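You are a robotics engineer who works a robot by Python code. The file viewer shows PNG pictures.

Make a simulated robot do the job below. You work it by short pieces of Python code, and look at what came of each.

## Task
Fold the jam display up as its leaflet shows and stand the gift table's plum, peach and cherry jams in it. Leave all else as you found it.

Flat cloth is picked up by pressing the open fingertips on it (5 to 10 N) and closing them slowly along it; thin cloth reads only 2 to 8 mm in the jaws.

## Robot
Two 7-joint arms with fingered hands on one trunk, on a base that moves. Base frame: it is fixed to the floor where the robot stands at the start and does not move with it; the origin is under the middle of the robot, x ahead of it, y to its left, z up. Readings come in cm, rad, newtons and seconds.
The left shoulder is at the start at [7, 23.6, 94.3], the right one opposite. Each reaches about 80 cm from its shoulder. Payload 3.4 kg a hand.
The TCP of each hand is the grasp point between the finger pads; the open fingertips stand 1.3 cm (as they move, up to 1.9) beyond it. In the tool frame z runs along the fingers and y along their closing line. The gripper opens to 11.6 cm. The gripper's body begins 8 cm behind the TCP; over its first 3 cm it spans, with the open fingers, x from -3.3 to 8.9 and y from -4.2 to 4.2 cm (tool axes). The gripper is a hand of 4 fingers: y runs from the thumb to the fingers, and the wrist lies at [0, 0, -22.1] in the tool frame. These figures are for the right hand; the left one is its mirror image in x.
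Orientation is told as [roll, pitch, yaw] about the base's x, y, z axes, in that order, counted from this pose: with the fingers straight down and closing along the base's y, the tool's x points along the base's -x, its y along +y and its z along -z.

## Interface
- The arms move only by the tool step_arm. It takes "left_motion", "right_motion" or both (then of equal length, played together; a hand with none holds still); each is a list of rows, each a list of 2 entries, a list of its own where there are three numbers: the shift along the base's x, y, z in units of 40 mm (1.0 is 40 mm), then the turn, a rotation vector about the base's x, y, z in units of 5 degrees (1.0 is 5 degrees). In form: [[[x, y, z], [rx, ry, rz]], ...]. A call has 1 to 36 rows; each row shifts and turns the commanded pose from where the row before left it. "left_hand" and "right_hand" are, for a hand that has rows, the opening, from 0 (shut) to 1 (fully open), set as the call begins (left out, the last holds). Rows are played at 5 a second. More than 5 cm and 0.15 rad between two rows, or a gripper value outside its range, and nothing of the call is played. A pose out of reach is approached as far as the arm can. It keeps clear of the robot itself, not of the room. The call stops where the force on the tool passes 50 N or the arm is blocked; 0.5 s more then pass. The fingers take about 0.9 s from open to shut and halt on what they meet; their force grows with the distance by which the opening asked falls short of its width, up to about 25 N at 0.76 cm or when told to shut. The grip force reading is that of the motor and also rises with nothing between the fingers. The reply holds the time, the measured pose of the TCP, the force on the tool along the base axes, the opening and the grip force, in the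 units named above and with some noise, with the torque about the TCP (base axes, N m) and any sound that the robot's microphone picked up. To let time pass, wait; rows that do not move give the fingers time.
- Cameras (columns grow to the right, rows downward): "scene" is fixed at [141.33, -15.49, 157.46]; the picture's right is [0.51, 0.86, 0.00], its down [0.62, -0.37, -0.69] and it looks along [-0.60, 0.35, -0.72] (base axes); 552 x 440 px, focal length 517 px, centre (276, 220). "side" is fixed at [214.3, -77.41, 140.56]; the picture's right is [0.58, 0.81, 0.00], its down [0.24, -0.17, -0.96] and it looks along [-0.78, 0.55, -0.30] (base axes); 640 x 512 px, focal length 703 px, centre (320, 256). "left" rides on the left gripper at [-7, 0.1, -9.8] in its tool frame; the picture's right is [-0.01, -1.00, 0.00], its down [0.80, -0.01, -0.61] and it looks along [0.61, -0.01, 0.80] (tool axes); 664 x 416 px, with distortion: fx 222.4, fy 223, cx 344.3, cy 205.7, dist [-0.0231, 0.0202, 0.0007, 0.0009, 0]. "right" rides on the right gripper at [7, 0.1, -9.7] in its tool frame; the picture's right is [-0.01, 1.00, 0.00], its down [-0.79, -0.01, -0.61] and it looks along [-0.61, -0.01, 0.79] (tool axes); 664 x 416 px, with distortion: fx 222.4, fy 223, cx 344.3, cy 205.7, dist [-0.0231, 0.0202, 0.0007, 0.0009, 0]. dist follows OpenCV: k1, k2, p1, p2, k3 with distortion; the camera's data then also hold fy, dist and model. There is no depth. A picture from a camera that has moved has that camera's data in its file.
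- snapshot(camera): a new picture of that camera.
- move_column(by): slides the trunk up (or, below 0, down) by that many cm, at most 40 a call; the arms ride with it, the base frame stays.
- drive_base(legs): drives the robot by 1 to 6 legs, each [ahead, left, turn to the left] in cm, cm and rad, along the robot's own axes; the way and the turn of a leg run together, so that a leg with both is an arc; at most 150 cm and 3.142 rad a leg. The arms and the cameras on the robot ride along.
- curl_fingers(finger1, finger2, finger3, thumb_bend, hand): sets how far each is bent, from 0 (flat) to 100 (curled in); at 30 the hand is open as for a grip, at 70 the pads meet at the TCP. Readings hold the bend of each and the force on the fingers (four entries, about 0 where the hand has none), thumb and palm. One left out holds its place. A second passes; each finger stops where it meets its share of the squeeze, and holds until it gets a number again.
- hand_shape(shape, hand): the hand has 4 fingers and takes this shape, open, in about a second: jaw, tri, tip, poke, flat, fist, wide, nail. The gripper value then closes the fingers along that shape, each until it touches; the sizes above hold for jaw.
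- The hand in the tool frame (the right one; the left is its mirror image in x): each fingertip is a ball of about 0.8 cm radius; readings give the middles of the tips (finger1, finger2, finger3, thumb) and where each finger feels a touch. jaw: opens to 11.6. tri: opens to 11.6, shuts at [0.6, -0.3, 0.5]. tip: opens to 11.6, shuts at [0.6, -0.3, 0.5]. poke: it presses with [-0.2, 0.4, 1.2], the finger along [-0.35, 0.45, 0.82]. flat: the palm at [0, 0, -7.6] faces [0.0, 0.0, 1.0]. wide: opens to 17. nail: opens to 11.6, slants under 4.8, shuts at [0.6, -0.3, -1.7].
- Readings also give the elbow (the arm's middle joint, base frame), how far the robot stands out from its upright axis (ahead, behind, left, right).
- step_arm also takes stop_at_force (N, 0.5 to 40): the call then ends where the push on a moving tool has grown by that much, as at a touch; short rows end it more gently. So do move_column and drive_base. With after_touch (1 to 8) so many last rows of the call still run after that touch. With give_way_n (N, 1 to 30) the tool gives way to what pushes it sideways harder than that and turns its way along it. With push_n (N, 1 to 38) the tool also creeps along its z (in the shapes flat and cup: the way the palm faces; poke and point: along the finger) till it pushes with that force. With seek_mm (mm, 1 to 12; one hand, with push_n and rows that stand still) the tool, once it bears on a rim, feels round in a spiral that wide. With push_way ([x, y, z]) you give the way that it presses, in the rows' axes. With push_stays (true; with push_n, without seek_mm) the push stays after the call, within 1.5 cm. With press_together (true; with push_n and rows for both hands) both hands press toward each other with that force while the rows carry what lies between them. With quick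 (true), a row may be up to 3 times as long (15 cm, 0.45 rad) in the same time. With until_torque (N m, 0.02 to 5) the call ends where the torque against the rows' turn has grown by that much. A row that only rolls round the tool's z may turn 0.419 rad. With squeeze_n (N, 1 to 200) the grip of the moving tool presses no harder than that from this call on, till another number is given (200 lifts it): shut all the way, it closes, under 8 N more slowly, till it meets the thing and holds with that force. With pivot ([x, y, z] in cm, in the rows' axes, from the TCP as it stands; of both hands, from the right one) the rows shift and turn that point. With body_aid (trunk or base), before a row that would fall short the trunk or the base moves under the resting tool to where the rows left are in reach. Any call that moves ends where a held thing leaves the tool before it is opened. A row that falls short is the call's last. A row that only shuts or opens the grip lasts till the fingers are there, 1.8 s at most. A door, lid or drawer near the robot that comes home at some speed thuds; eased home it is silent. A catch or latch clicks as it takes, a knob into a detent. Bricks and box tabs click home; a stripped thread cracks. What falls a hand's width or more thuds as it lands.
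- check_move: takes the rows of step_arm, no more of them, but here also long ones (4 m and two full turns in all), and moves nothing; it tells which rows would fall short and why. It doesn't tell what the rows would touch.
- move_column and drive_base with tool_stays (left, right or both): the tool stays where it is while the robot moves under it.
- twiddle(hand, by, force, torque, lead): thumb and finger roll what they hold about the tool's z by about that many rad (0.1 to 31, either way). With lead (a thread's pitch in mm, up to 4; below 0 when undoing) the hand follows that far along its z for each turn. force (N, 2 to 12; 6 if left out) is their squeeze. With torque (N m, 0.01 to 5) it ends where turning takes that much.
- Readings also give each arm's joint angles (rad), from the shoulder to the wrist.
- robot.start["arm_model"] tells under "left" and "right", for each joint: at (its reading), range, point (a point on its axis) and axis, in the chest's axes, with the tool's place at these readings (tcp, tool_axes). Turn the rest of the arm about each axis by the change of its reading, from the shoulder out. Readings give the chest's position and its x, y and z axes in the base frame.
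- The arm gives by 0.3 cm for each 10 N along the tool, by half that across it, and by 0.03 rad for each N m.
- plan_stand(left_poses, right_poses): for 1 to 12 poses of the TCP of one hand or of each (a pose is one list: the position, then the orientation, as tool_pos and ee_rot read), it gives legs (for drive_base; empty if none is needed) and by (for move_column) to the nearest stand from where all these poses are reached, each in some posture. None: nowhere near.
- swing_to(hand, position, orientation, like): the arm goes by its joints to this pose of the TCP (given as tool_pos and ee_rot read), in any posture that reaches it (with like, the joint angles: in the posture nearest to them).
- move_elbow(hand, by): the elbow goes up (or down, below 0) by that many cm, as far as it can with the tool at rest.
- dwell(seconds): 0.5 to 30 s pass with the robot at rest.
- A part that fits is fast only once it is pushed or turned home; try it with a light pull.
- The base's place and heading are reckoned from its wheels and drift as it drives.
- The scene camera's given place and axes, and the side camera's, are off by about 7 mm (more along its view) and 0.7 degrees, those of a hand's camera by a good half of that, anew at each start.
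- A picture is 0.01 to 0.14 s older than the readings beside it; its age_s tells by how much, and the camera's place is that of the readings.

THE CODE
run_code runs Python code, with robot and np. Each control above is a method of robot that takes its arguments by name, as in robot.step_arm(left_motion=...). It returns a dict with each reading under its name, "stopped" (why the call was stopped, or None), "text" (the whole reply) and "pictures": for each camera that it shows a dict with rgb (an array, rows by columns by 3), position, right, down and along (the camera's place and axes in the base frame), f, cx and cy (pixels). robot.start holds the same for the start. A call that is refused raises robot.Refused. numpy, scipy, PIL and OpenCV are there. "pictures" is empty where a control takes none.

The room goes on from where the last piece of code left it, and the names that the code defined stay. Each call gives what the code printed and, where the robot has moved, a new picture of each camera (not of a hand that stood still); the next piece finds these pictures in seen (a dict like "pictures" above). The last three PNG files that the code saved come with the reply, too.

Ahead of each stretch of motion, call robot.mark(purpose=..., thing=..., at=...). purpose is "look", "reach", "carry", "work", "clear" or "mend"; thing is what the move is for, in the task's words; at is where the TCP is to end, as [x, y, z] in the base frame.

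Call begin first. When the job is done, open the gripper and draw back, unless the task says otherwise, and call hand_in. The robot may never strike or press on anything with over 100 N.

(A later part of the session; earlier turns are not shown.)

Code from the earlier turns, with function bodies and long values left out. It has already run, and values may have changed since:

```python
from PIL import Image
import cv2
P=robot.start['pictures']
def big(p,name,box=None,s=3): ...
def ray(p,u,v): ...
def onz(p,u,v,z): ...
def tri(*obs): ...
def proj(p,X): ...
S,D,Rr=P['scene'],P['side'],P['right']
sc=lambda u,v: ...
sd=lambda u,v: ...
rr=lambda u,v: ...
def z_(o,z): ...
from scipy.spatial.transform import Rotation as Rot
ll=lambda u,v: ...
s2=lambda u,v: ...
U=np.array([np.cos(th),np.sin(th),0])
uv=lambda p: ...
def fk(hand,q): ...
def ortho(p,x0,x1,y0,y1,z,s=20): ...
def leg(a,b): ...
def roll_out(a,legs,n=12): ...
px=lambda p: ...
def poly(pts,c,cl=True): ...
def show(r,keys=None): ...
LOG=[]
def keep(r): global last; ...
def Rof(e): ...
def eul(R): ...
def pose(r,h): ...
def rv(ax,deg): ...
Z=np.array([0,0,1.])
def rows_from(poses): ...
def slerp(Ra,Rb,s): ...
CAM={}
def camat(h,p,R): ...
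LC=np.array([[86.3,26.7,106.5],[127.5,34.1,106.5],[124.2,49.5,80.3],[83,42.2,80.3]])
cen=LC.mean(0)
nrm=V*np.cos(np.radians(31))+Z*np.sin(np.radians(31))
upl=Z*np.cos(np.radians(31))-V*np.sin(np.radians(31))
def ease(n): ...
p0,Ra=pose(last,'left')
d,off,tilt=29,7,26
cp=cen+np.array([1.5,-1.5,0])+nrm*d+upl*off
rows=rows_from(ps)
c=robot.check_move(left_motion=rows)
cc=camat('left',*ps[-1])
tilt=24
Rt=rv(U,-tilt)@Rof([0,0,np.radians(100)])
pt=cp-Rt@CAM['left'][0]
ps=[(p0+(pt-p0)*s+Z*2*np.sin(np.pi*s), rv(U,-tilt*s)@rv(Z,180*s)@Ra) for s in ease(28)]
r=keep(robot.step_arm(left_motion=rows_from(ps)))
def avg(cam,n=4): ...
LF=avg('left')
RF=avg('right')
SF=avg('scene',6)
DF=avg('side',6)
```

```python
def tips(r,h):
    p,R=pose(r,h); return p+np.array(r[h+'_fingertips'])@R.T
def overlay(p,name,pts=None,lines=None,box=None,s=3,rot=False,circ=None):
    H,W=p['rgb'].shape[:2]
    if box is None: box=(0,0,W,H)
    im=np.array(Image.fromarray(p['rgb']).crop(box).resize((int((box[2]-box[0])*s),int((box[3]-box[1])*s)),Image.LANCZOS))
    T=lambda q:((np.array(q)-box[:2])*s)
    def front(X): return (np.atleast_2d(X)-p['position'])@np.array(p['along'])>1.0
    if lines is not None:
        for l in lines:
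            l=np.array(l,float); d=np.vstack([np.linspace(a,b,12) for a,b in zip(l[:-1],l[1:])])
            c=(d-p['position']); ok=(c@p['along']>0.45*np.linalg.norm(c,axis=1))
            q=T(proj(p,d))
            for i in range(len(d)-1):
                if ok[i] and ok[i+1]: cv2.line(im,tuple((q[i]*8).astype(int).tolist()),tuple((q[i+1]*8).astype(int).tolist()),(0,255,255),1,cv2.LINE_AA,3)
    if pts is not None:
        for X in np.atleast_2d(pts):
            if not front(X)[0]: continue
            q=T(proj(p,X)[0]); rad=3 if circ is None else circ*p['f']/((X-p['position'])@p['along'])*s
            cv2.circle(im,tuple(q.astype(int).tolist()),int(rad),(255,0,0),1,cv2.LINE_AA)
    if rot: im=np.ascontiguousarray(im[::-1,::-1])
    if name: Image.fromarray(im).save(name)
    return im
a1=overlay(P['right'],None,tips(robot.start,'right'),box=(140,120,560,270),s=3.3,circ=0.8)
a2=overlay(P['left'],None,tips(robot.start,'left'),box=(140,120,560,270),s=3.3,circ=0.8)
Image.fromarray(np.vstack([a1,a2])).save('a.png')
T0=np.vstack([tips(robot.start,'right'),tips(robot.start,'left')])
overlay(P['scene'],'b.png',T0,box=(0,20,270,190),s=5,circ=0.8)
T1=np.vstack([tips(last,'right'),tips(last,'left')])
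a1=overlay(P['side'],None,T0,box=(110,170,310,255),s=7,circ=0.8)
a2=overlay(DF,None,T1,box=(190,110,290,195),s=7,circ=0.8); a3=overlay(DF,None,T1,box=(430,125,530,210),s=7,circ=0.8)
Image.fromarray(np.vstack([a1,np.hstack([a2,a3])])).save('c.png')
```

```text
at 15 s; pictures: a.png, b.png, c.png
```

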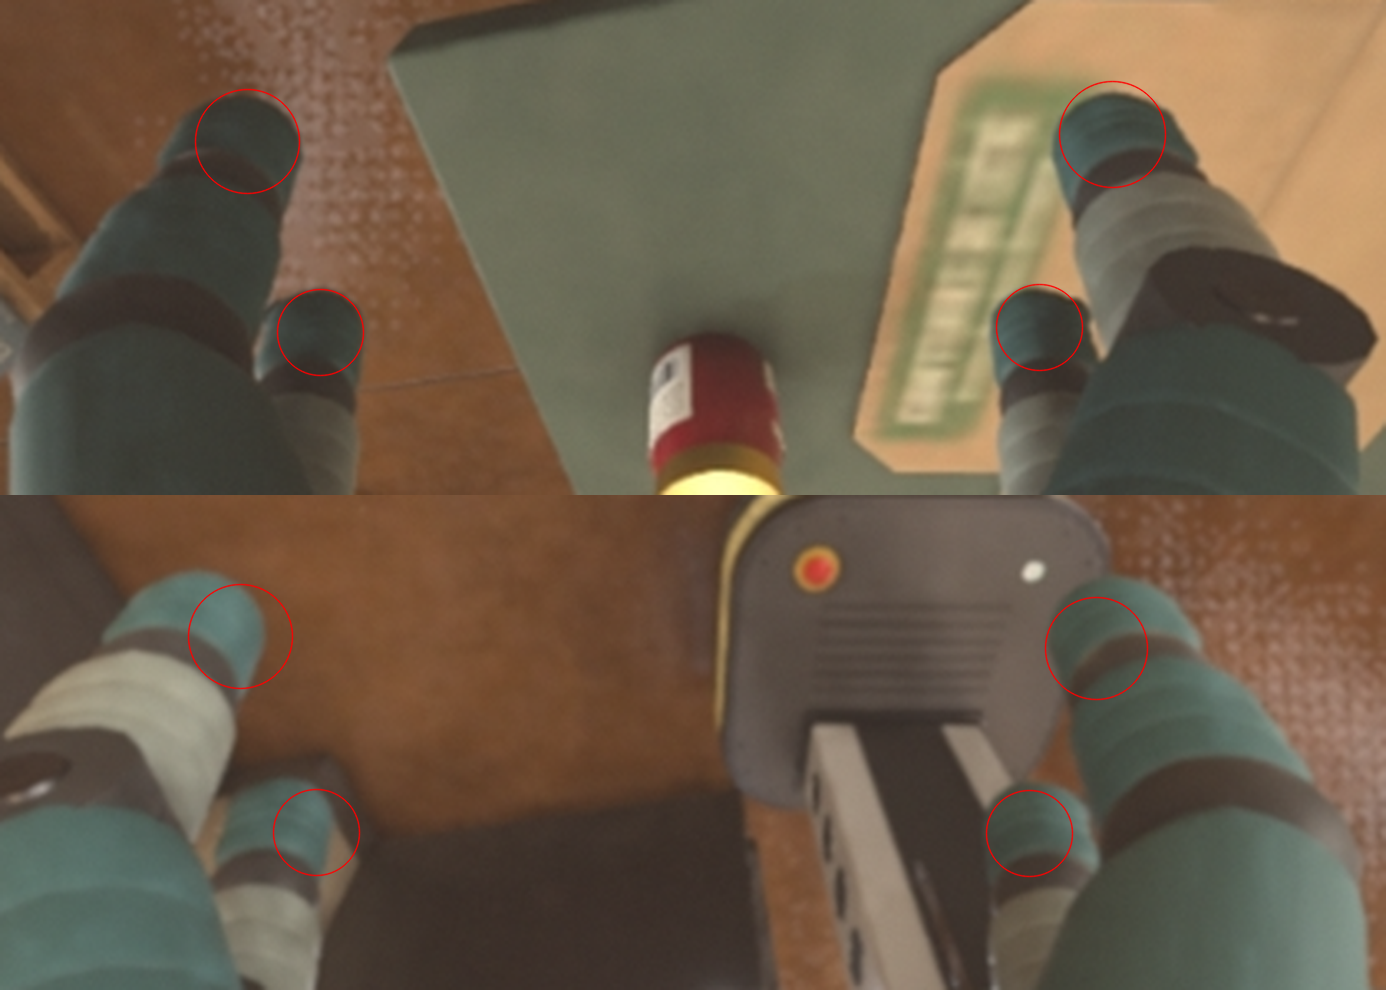

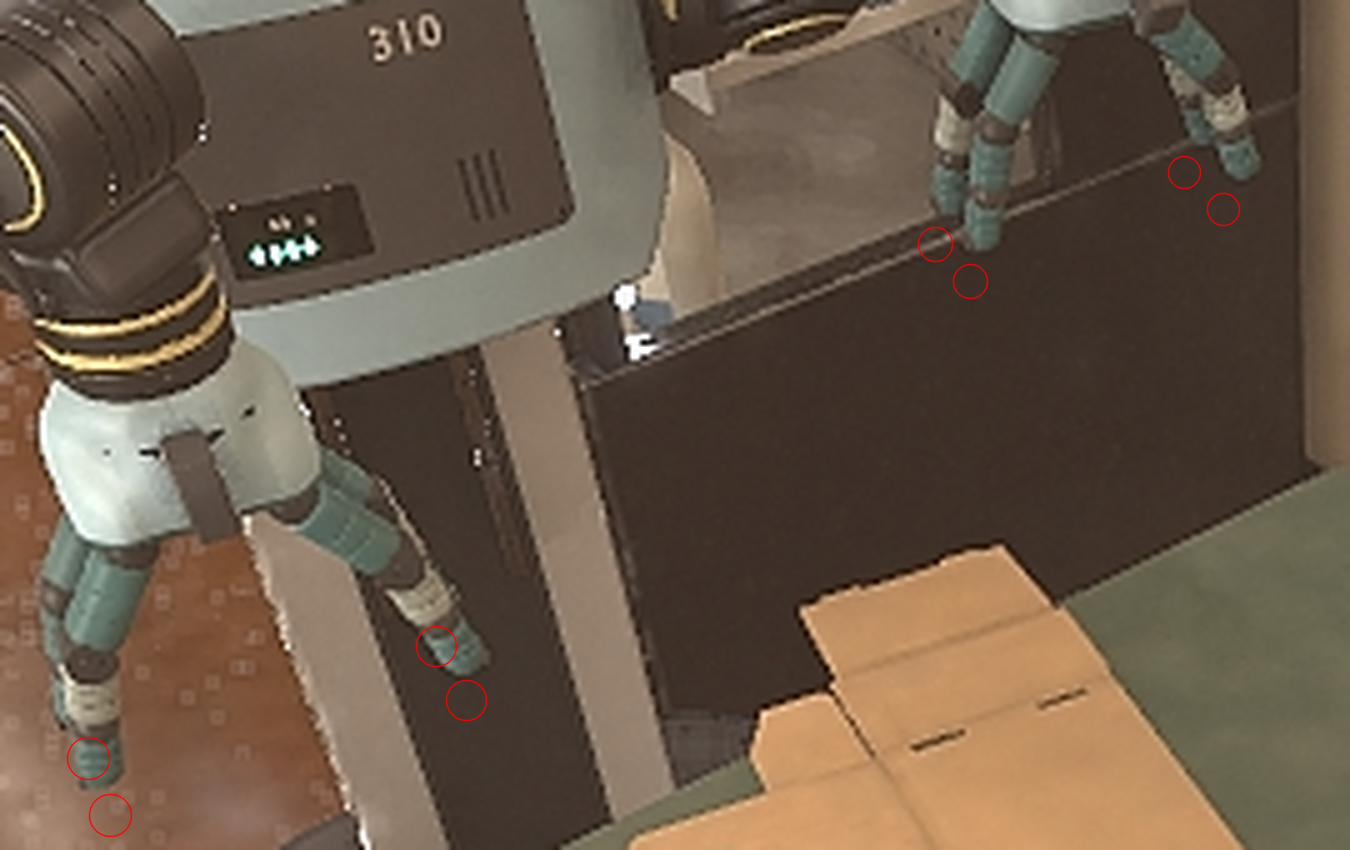

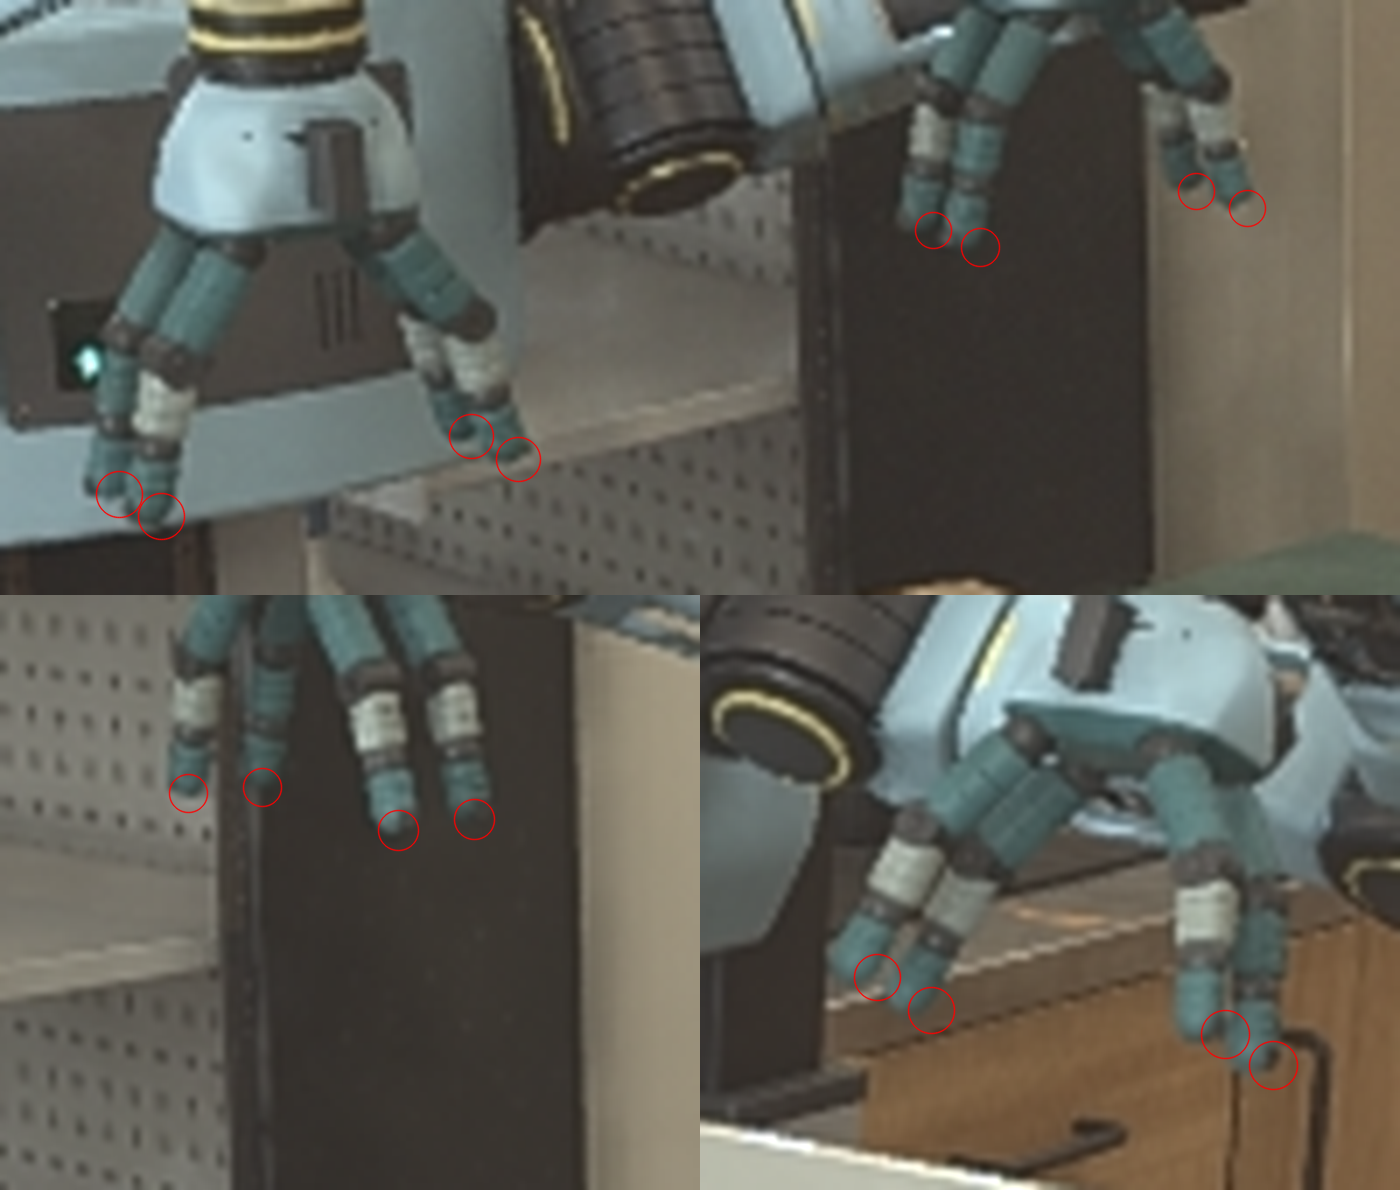

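```python
from scipy.optimize import least_squares
r0=robot.start; r1=LOG[2]; r2=LOG[3]
# blank features by parameters
def feats(d):
    A,B,Wl,Fl,Bf,Ah,Hb,Ch,El,Eh,Ec1,Ec2,Sa,Sb,Eg=d
    f={}
    for s,n in [(-1,'n'),(1,'f')]:
        f[n+'flapR']=(s*(A+Wl+Fl),-Bf); f[n+'flapF']=(s*(A+Wl+Fl),Bf)
        f[n+'wallR']=(s*(A+Wl),-B); f[n+'wallF']=(s*(A+Wl),B)
        f[n+'slotR']=(s*Sa,-Sb); f[n+'slotF']=(s*Sa,Sb)
        f[n+'top']=(s*(Ah-Ch),-B-Hb); f[n+'side']=(s*Ah,-B-Hb+Ch)
        f[n+'earI']=(s*Ah,-B-Eh); f[n+'earC1']=(s*(Ah+Ec1),-B-Eh); f[n+'earC2']=(s*(Ah+El),-B-Ec2); f[n+'earB']=(s*(Ah+El),-B-Eg)
    return f
d0=np.array([12.1,5.8,5.8,5.6,5.3,11.8,13.4,2.3,5.3,4.9,2.7,3.3,11.4,3.0,0.3])
obsS={'nflapR':(330,160),'nflapF':(573,87),'nwallF':(648,157),'nwallR':(367,251),'nslotR':(496,319),'nslotF':(645,268),'fslotR':(759,717),'fslotF':(921,651),'fflapF':(1157,870),'fflapR':(866,997),'fwallF':(1087,745),'fwallR':(762,877),'ntop':(86,500),'nside':(133,436),'ftop':(258,853),'fside':(358,884),'nearI':(290,380),'nearC1':(270,333),'nearC2':(286,283),'nearB':(360,262),'fearI':(545,817),'fearC1':(580,868),'fearC2':(655,908),'fearB':(745,870)}
obsS={k:(105+x/6,115+y/6) for k,(x,y) in obsS.items()}
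obsR1={'nflapR':(1355,618),'nflapF':(1305,903),'nwallF':(1138,896),'nwallR':(1220,577),'nslotR':(1055,620),'nslotF':(999,777),'fslotR':(544,529),'fslotF':(446,672),'fflapF':(120,681),'fflapR':(329,443),'fwallF':(248,723),'fwallR':(459,450),'ntop':(1128,288),'nside':(1162,337),'nearI':(1126,449),'nearC1':(1188,461),'nearC2':(1230,498),'nearB':(1214,566),'tNR':(1222,44),'stand':(92,741)}
obsR1={k:(664-(44+x/5),416-(156+y/5)) for k,(x,y) in obsR1.items()}
obsD={'nflapR':(337,172),'nflapF':(555,125),'fflapF':(1213,452),'fflapR':(968,516),'fwallF':(1130,399),'nslotR':(523,235),'nslotF':(655,206),'fslotR':(830,400),'fslotF':(975,366),'tNL':(928,75),'stand':(1240,434)}
obsD={k:(170+x/7,235+y/7) for k,(x,y) in obsD.items()}; obsD['tNR']=(100+63/2.6,160+361/2.6)
obsS.update({'tNR':(72/2.5,580/2.5),'tNL':(668/2.5,285/2.5),'stand':(105+1197/6,115+828/6)})
obsR0={'nslotR':(1176/2,245/2),'nslotF':(1308/2,243/2),'nside':(908/2,238/2),'ntop':(848/2,284/2),'ftop':(798/2,503/2),'fside':(823/2,526/2),'nearI':(1026/2,237/2),'nearC2':(1117/2,114/2),'nearB':(1192/2,112/2),'tNR':(516/2,275/2)}
obsL0={'nflapF':(889/2,96/2),'nflapR':(1130/2,95/2),'tNL':(478/2,46/2)}
def camfix(c,x):
    c=dict(c); M=np.stack([c['right'],c['down'],c['along']],1); c['position']=np.array(c['position'])+M@x[:3]
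    M=M@Rot.from_rotvec(np.radians(x[3:])).as_matrix(); c['right'],c['down'],c['along']=M.T; return c
def driftR(x): return rv(Z,x[2])
def drift_pts(X,x,c): return (np.atleast_2d(X)-c)@driftR(x).T+c+np.array([x[0],x[1],0])
def drift_cam(cm,x,c):
    cm=dict(cm); cm['position']=drift_pts(cm['position'],x,c)[0]
    for k in ['right','down','along']: cm[k]=driftR(x)@cm[k]
    return cm
c1=np.array([45.33,74.07,0])
tipobs=[('R',0,'right',{3:(235,148),2:(314,332),0:(1115,145),1:(1042,333)},(140,120),3.3,4.),
 ('L',0,'left',{0:(200,130),1:(284,325),3:(1118,135),2:(1043,331)},(140,120),3.3,4.),
 ('S',0,'right',{1:(467,657),2:(100,770)},(0,20),5,1.),('S',0,'left',{0:(1240,162),1:(1201,128),2:(949,196),3:(983,232)},(0,20),5,1.),
 ('D',0,'right',{3:(108,480),2:(150,503),0:(457,424),1:(505,443)},(110,170),7,1.),('D',0,'left',{2:(918,212),3:(967,228),1:(1181,172),0:(1232,188)},(110,170),7,1.),
 ('D',1,'right',{2:(188,185),3:(263,180),1:(394,223),0:(470,215)},(190,110),7,1.),('D',1,'left',{0:(155,363),1:(210,393),3:(498,420),2:(552,450)},(430,125),7,1.)]
def model(x):
    xs,xd,xr,xl,dr,bp,d,tb,st=np.split(x,np.cumsum([6,6,6,6,3,4,15,4]))
    F={k:np.array([bp[0],bp[1],bp[2]])+rv(Z,bp[3])@np.array([a,b,0]) for k,(a,b) in feats(d).items()}
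    F['tNR']=np.array([tb[0],tb[1],bp[2]-0.3]); F['tNL']=np.array([tb[2],tb[3],bp[2]-0.3]); F['stand']=np.array([st[0],st[1],bp[2]])
    C={'S':camfix(S,xs),'D':camfix(D,xd),'R':camfix(P['right'],xr),'L':camfix(P['left'],xl),'R1':drift_cam(camfix(RF,xr),dr,c1)}
    return F,C,dr
x0=np.concatenate([np.zeros(27),[66,14.5,80.2,-1.7],d0,[56.5,-23,45,38.5],[88,21.6]])
sig=np.array([.6,.6,1.0,.6,.6,.6]*2+[.3,.3,.4,.35,.35,.35]*2+[2,2,2])
def res(x):
    F,C,dr=model(x); out=[x[:27]/sig]
    for cn,ob,sg in [('S',obsS,.5),('D',obsD,.6),('R1',obsR1,.6),('R',obsR0,1.),('L',obsL0,1.2)]:
        out.append(((proj(C[cn],[F[k] for k in ob])-np.array(list(ob.values())))/sg).ravel())
    for cn,stn,h,ob,o,s,sg in tipobs:
        T=tips(r0,h) if stn==0 else drift_pts(tips(r2,h),dr,c1)
        out.append(((proj(C[cn],T[list(ob)])-(np.array(list(ob.values()))/s+o))/sg).ravel())
    return np.concatenate(out)
sol=least_squares(res,x0,loss='soft_l1'); X=sol.x
print(np.sqrt(np.mean(sol.fun**2)), np.abs(sol.fun).max())
for n,v in zip(['scene','side','right','left','drift','blank','dims','table','stand'],np.split(X,np.cumsum([6,6,6,6,3,4,15,4]))): print(n,v)
cov=np.linalg.inv(sol.jac.T@sol.jac); print(np.sqrt(np.diag(cov))[:31])
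print(np.round(sol.fun[27:],1))
```

```text
1.2962995305464733 8.131472705412932
scene [-0.23  0.27  1.81 -0.52 -0.14 -0.6 ]
side [ 0.32 -0.24 -1.08 -0.29  0.09  0.17]
right [ 0.03 -0.04 -0.05  0.01 -0.02 -0.15]
left [ 0.18  0.09  0.74 -0.01 -0.27  0.17]
drift [ 0.64  0.58 -0.83]
blank [66.74 14.26 80.2  -0.84]
dims [ 7.21  5.8  10.03  5.72  5.1  11.57 13.47  2.53  5.17  4.91  2.8   3.45 11.19  2.99  0.44]
table [ 57.15 -23.19  45.5   37.19]
stand [88.91 21.02]
[0.4  0.36 0.32 0.17 0.2  0.17 0.53 0.43 0.57 0.13 0.15 0.15 0.11 0.11 0.11 0.18 0.17 0.19 0.14 0.12 0.14 0.31 0.35 0.29 0.25 0.13 0.21 0.1  0.1
 0.1  0.17]
[ 0.4  0.4 -0.  -0.6 -0.1  0.4 -0.1 -0.4  0.3  0.   0.2  0.2  0.2 -0.1  0.4  0.3 -0.1  0.1 -0.2  0.2 -0.5 -1.2  0.1 -0.3 -0.5  1.  -0.2 -0.2  0.6
  1.8  2.4 -0.2  1.4  0.2 -0.7  0.8 -0.7  1.   0.1 -0.3 -0.1 -1.7  0.   1.5 -0.2 -0.2 -0.8  0.2 -0.1 -1.6  0.2 -2.5 -0.1 -0.1 -0.3 -0.2  0.3  0.7
  0.  -0.1 -0.3 -0.2  0.6  0.2 -0.1  0.4  0.2  0.7  0.2  0.3 -0.9  0.4 -0.7 -0.5  0.9 -0.4 -0.1 -0.9 -0.4  0.2  0.6 -0.1  0.1  0.6 -0.4 -0.2 -0.5
  0.1 -0.8 -0.2 -0.6 -0.2 -1.  -0.4 -0.1  0.1  0.1 -0.1  0.6 -0.1 -0.   0.4  0.3  0.1 -0.2 -0.3  0.7 -0.5  0.7  0.2 -0.1 -0.4  0.6  0.1  0.   0.3
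 -0.1  0.3 -0.1  0.2  0.2 -0.3  0.  -0.7 -0.  -0.2 -0.8  0.9 -0.4 -0.2 -0.4  0.5  0.6  0.2  0.4 -0.2 -0.1  1.6  0.2 -0.3 -0.4  0.3  0.2 -0.5  1.
 -0.3  0.5  0.2 -0.5 -0.5 -0.4 -0.2  0.1 -0.2  0.5  0.9 -0.1  0.1  0.1  0.4 -0.4 -0.4  0.2 -0.6  0.2  0.5  0.  -0.2 -0.3  0.2 -0.1  0.6  0.3  0.1
  0.2 -0.   0.4 -0.4  0.2  0.3  0.1  0.3 -0.2  0.5  0.1  0.3  0.   0.5 -0.2 -0.3 -0.3 -0.5 -0.2 -0.5 -0.2 -1.   7.6  5.1 -8.1 -3.9  6.8  5.  -8.1
 -3.9]
at 15 s; pictures: none, as the robot has not moved
```

```python
tipobs[-1]=('D',1,'left',{1:(155,363),0:(210,393),2:(498,420),3:(552,450)},(430,125),7,1.)
def res2(x): return np.concatenate([res(x),[(x[31]-x[43]-0.65)*10]])
sol=least_squares(res2,x0,loss='soft_l1'); X=sol.x
print(np.sqrt(np.mean(sol.fun**2)), np.abs(sol.fun).max())
parts=np.split(X,np.cumsum([6,6,6,6,3,4,15,4]))
for n,v in zip(['scene','side','right','left','drift','blank','dims','table','stand'],parts): print(n,v)
FIX={'scene':parts[0],'side':parts[1],'right':parts[2],'left':parts[3]}
F,C,dr=model(X); BP=parts[5]
def rect(p,o,Rb,a0,a1,b0,b1,s=28,z=0,step=1):
    xs=a0+(np.arange(int((a1-a0)*s))+.5)/s;ys=b1-(np.arange(int((b1-b0)*s))+.5)/s;Xg,Yg=np.meshgrid(xs,ys)
    W=np.stack([Xg.ravel(),Yg.ravel(),np.full(Xg.size,z)],1)@Rb.T+o
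    q=proj(p,W).reshape(Xg.shape+(2,)).astype(np.float32)-0.5
    im=cv2.remap(p['rgb'],q[...,0],q[...,1],cv2.INTER_CUBIC)
    for x in range(int(np.ceil(a0)),int(a1)+1,step):
        c=int((x-a0)*s);cv2.line(im,(c,0),(c,8),(255,255,0),1)
        if x%2==0: cv2.putText(im,str(x),(c-8,22),0,0.4,(255,255,0),1)
    for y in range(int(np.ceil(b0)),int(b1)+1,step):
        r_=int((b1-y)*s);cv2.line(im,(0,r_),(8,r_),(255,255,0),1)
        if y%2==0: cv2.putText(im,str(y),(10,r_+4),0,0.4,(255,255,0),1)
    return im
cs=camfix(SF,FIX['scene'])
Image.fromarray(rect(cs,BP[:3],rv(Z,BP[3]),-26,26,-21,8,27)).save('a.png')
im=rect(C['R1'],BP[:3],rv(Z,BP[3]),-26,26,-21,8,27); Image.fromarray(im).save('b.png')
im=rect(C['R'],BP[:3],rv(Z,BP[3]),-22,-4,-14,7,55); Image.fromarray(im).save('c.png')
```

```text
0.5636278170677473 2.5643824493295426
scene [-0.3   0.32  1.86 -0.51 -0.12 -0.57]
side [ 0.35 -0.11 -0.82 -0.26  0.07  0.24]
right [ 0.04 -0.04 -0.04  0.01 -0.04 -0.13]
left [ 0.19  0.08  0.74  0.   -0.25  0.19]
drift [ 0.69  0.57 -0.85]
blank [66.74 14.22 80.21 -0.88]
dims [11.84  5.8   5.39  5.72  5.1  11.56 13.46  2.53  5.17  4.91  2.81  3.45 11.19  2.99  0.44]
table [ 57.14 -23.19  45.51  37.17]
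stand [88.91 20.97]
at 15 s; pictures: a.png, b.png, c.png
```

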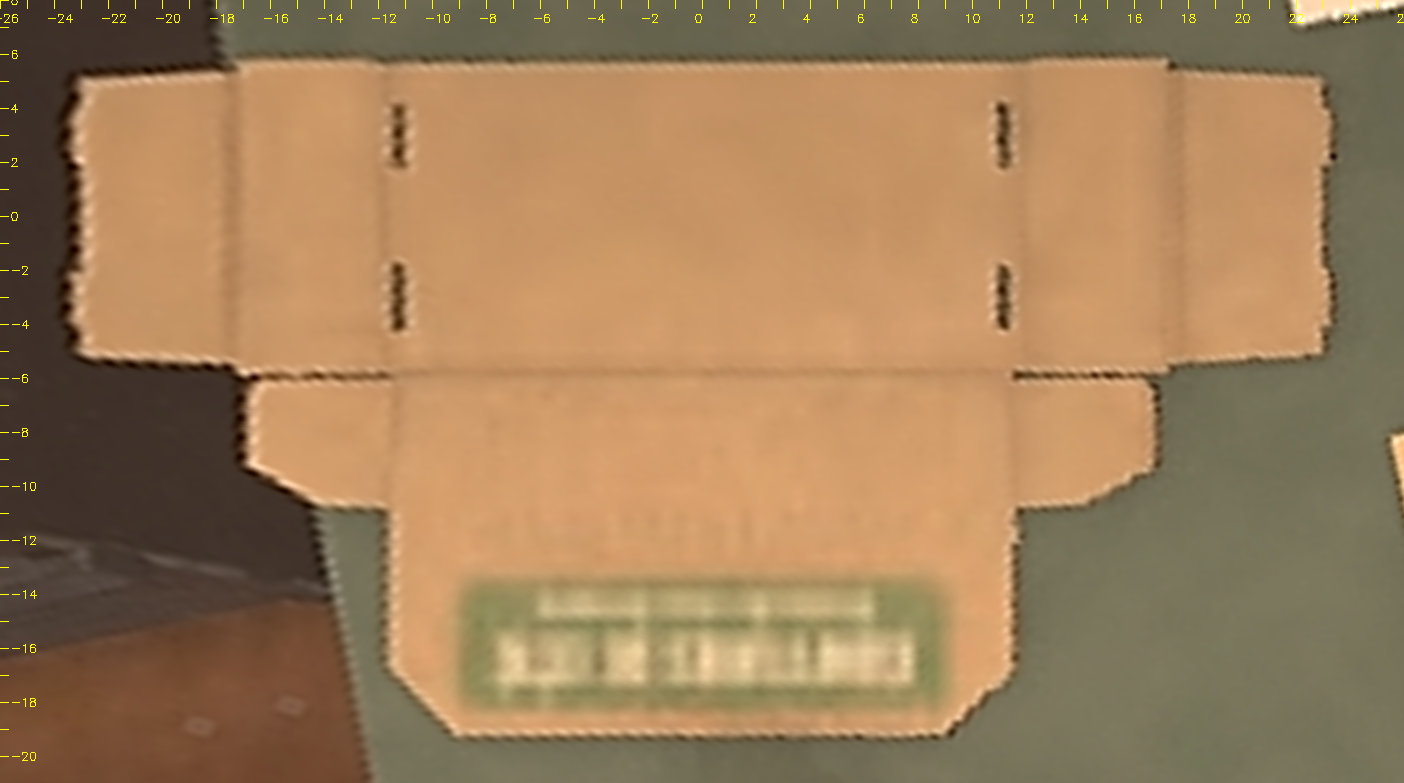

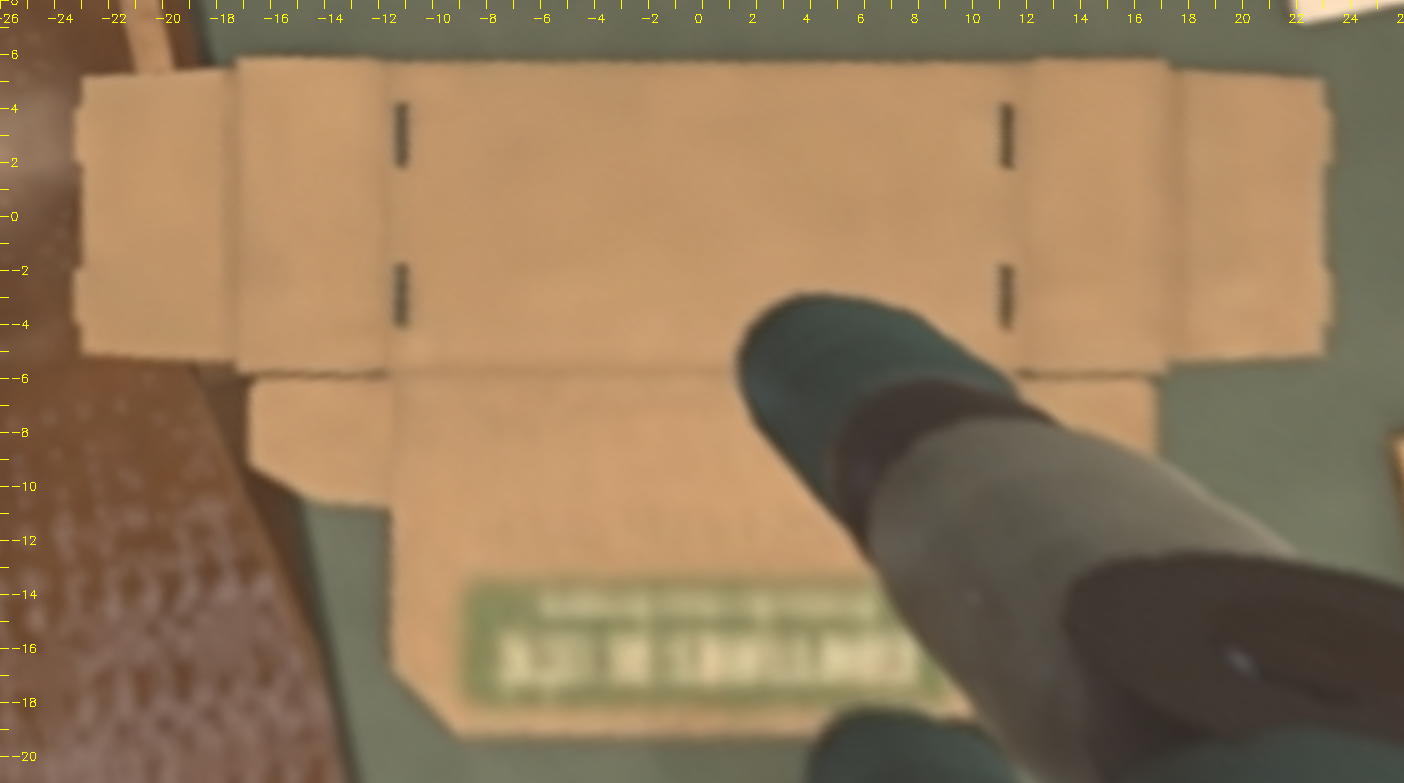

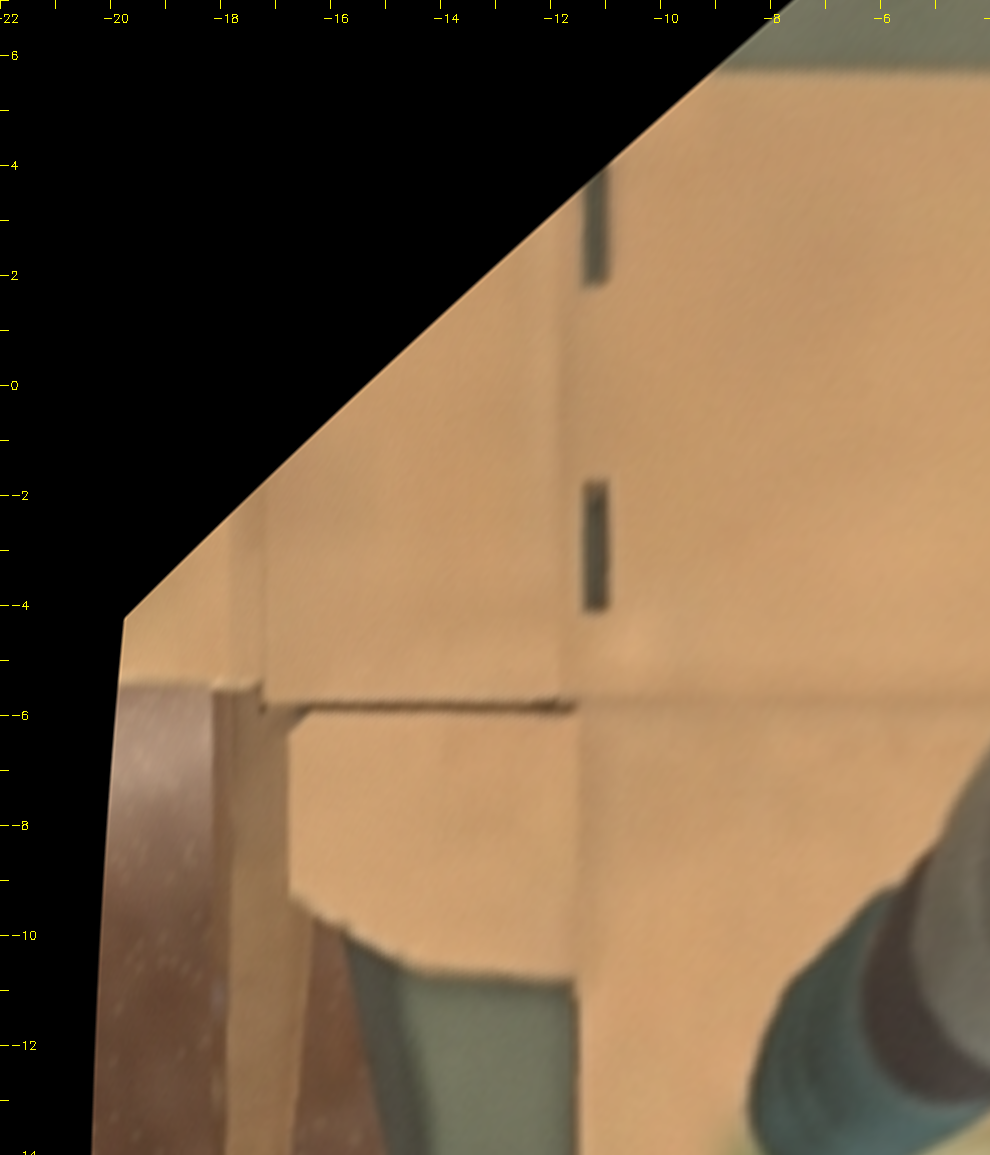

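```python
robot.mark(purpose='reach',thing='jam display',at=[66.7,14.7,81.5])
r=keep(robot.hand_shape(shape='poke',hand='left'))
r=keep(robot.hand_shape(shape='poke',hand='right')); show(r)
for h in ['left','right']: print(h,r[h+'_fingertips'],r[h+'_bend'])
LF2=avg('left'); RF2=avg('right',2); DF2=avg('side',4)
big(np.ascontiguousarray(LF2['rgb'][::-1,::-1]),'a.png',(120,120,530,416),3.4)
a1=np.array(Image.fromarray(DF2['rgb']).crop((195,70,275,160)).resize((720,810),Image.LANCZOS))
a2=np.array(Image.fromarray(DF2['rgb']).crop((445,110,525,200)).resize((720,810),Image.LANCZOS))
Image.fromarray(np.hstack([a1,a2])).save('b.png')
big(RF2,'c.png',None,2)
```

```text
t 17.8 stopped None
left [105.07  47.4  108.19] rot [  0.1  24.  100.1] F [-0.4, 0.6, -0.3] w 0.0 ff 0.0 poke q [ 2.31  1.87 -1.67  1.86 -1.6   1.8   1.56] elb [ 96.09  79.89 110.54]
right [ 41.67  17.48 114.03] rot [ -0.2   0.2 -80. ] F [-0.7, 0.8, 0.5] w 0.0 ff 0.1 poke q [ 1.88  0.31 -1.32  0.96  1.63 -2.02 -0.86] elb [ 22.18  37.09 122.94]
base [45.33, 74.07, -1.399] chest [45.64, 73.98, 114.14]
left [[-1.95, 1.2, -2.12], [1.91, 1.29, -2.12], [1.93, -1.25, -2.05], [-0.14, -0.07, 0.6]] [73.0, 73.0, 73.0, 25.0]
right [[1.9, 1.01, -1.82], [-1.84, 1.25, -1.69], [-1.84, -1.15, -1.73], [0.31, 0.17, 0.75]] [74.0, 73.0, 73.0, 21.0]
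at 18 s; pictures: scene, right, left, side, a.png, b.png, c.png
```

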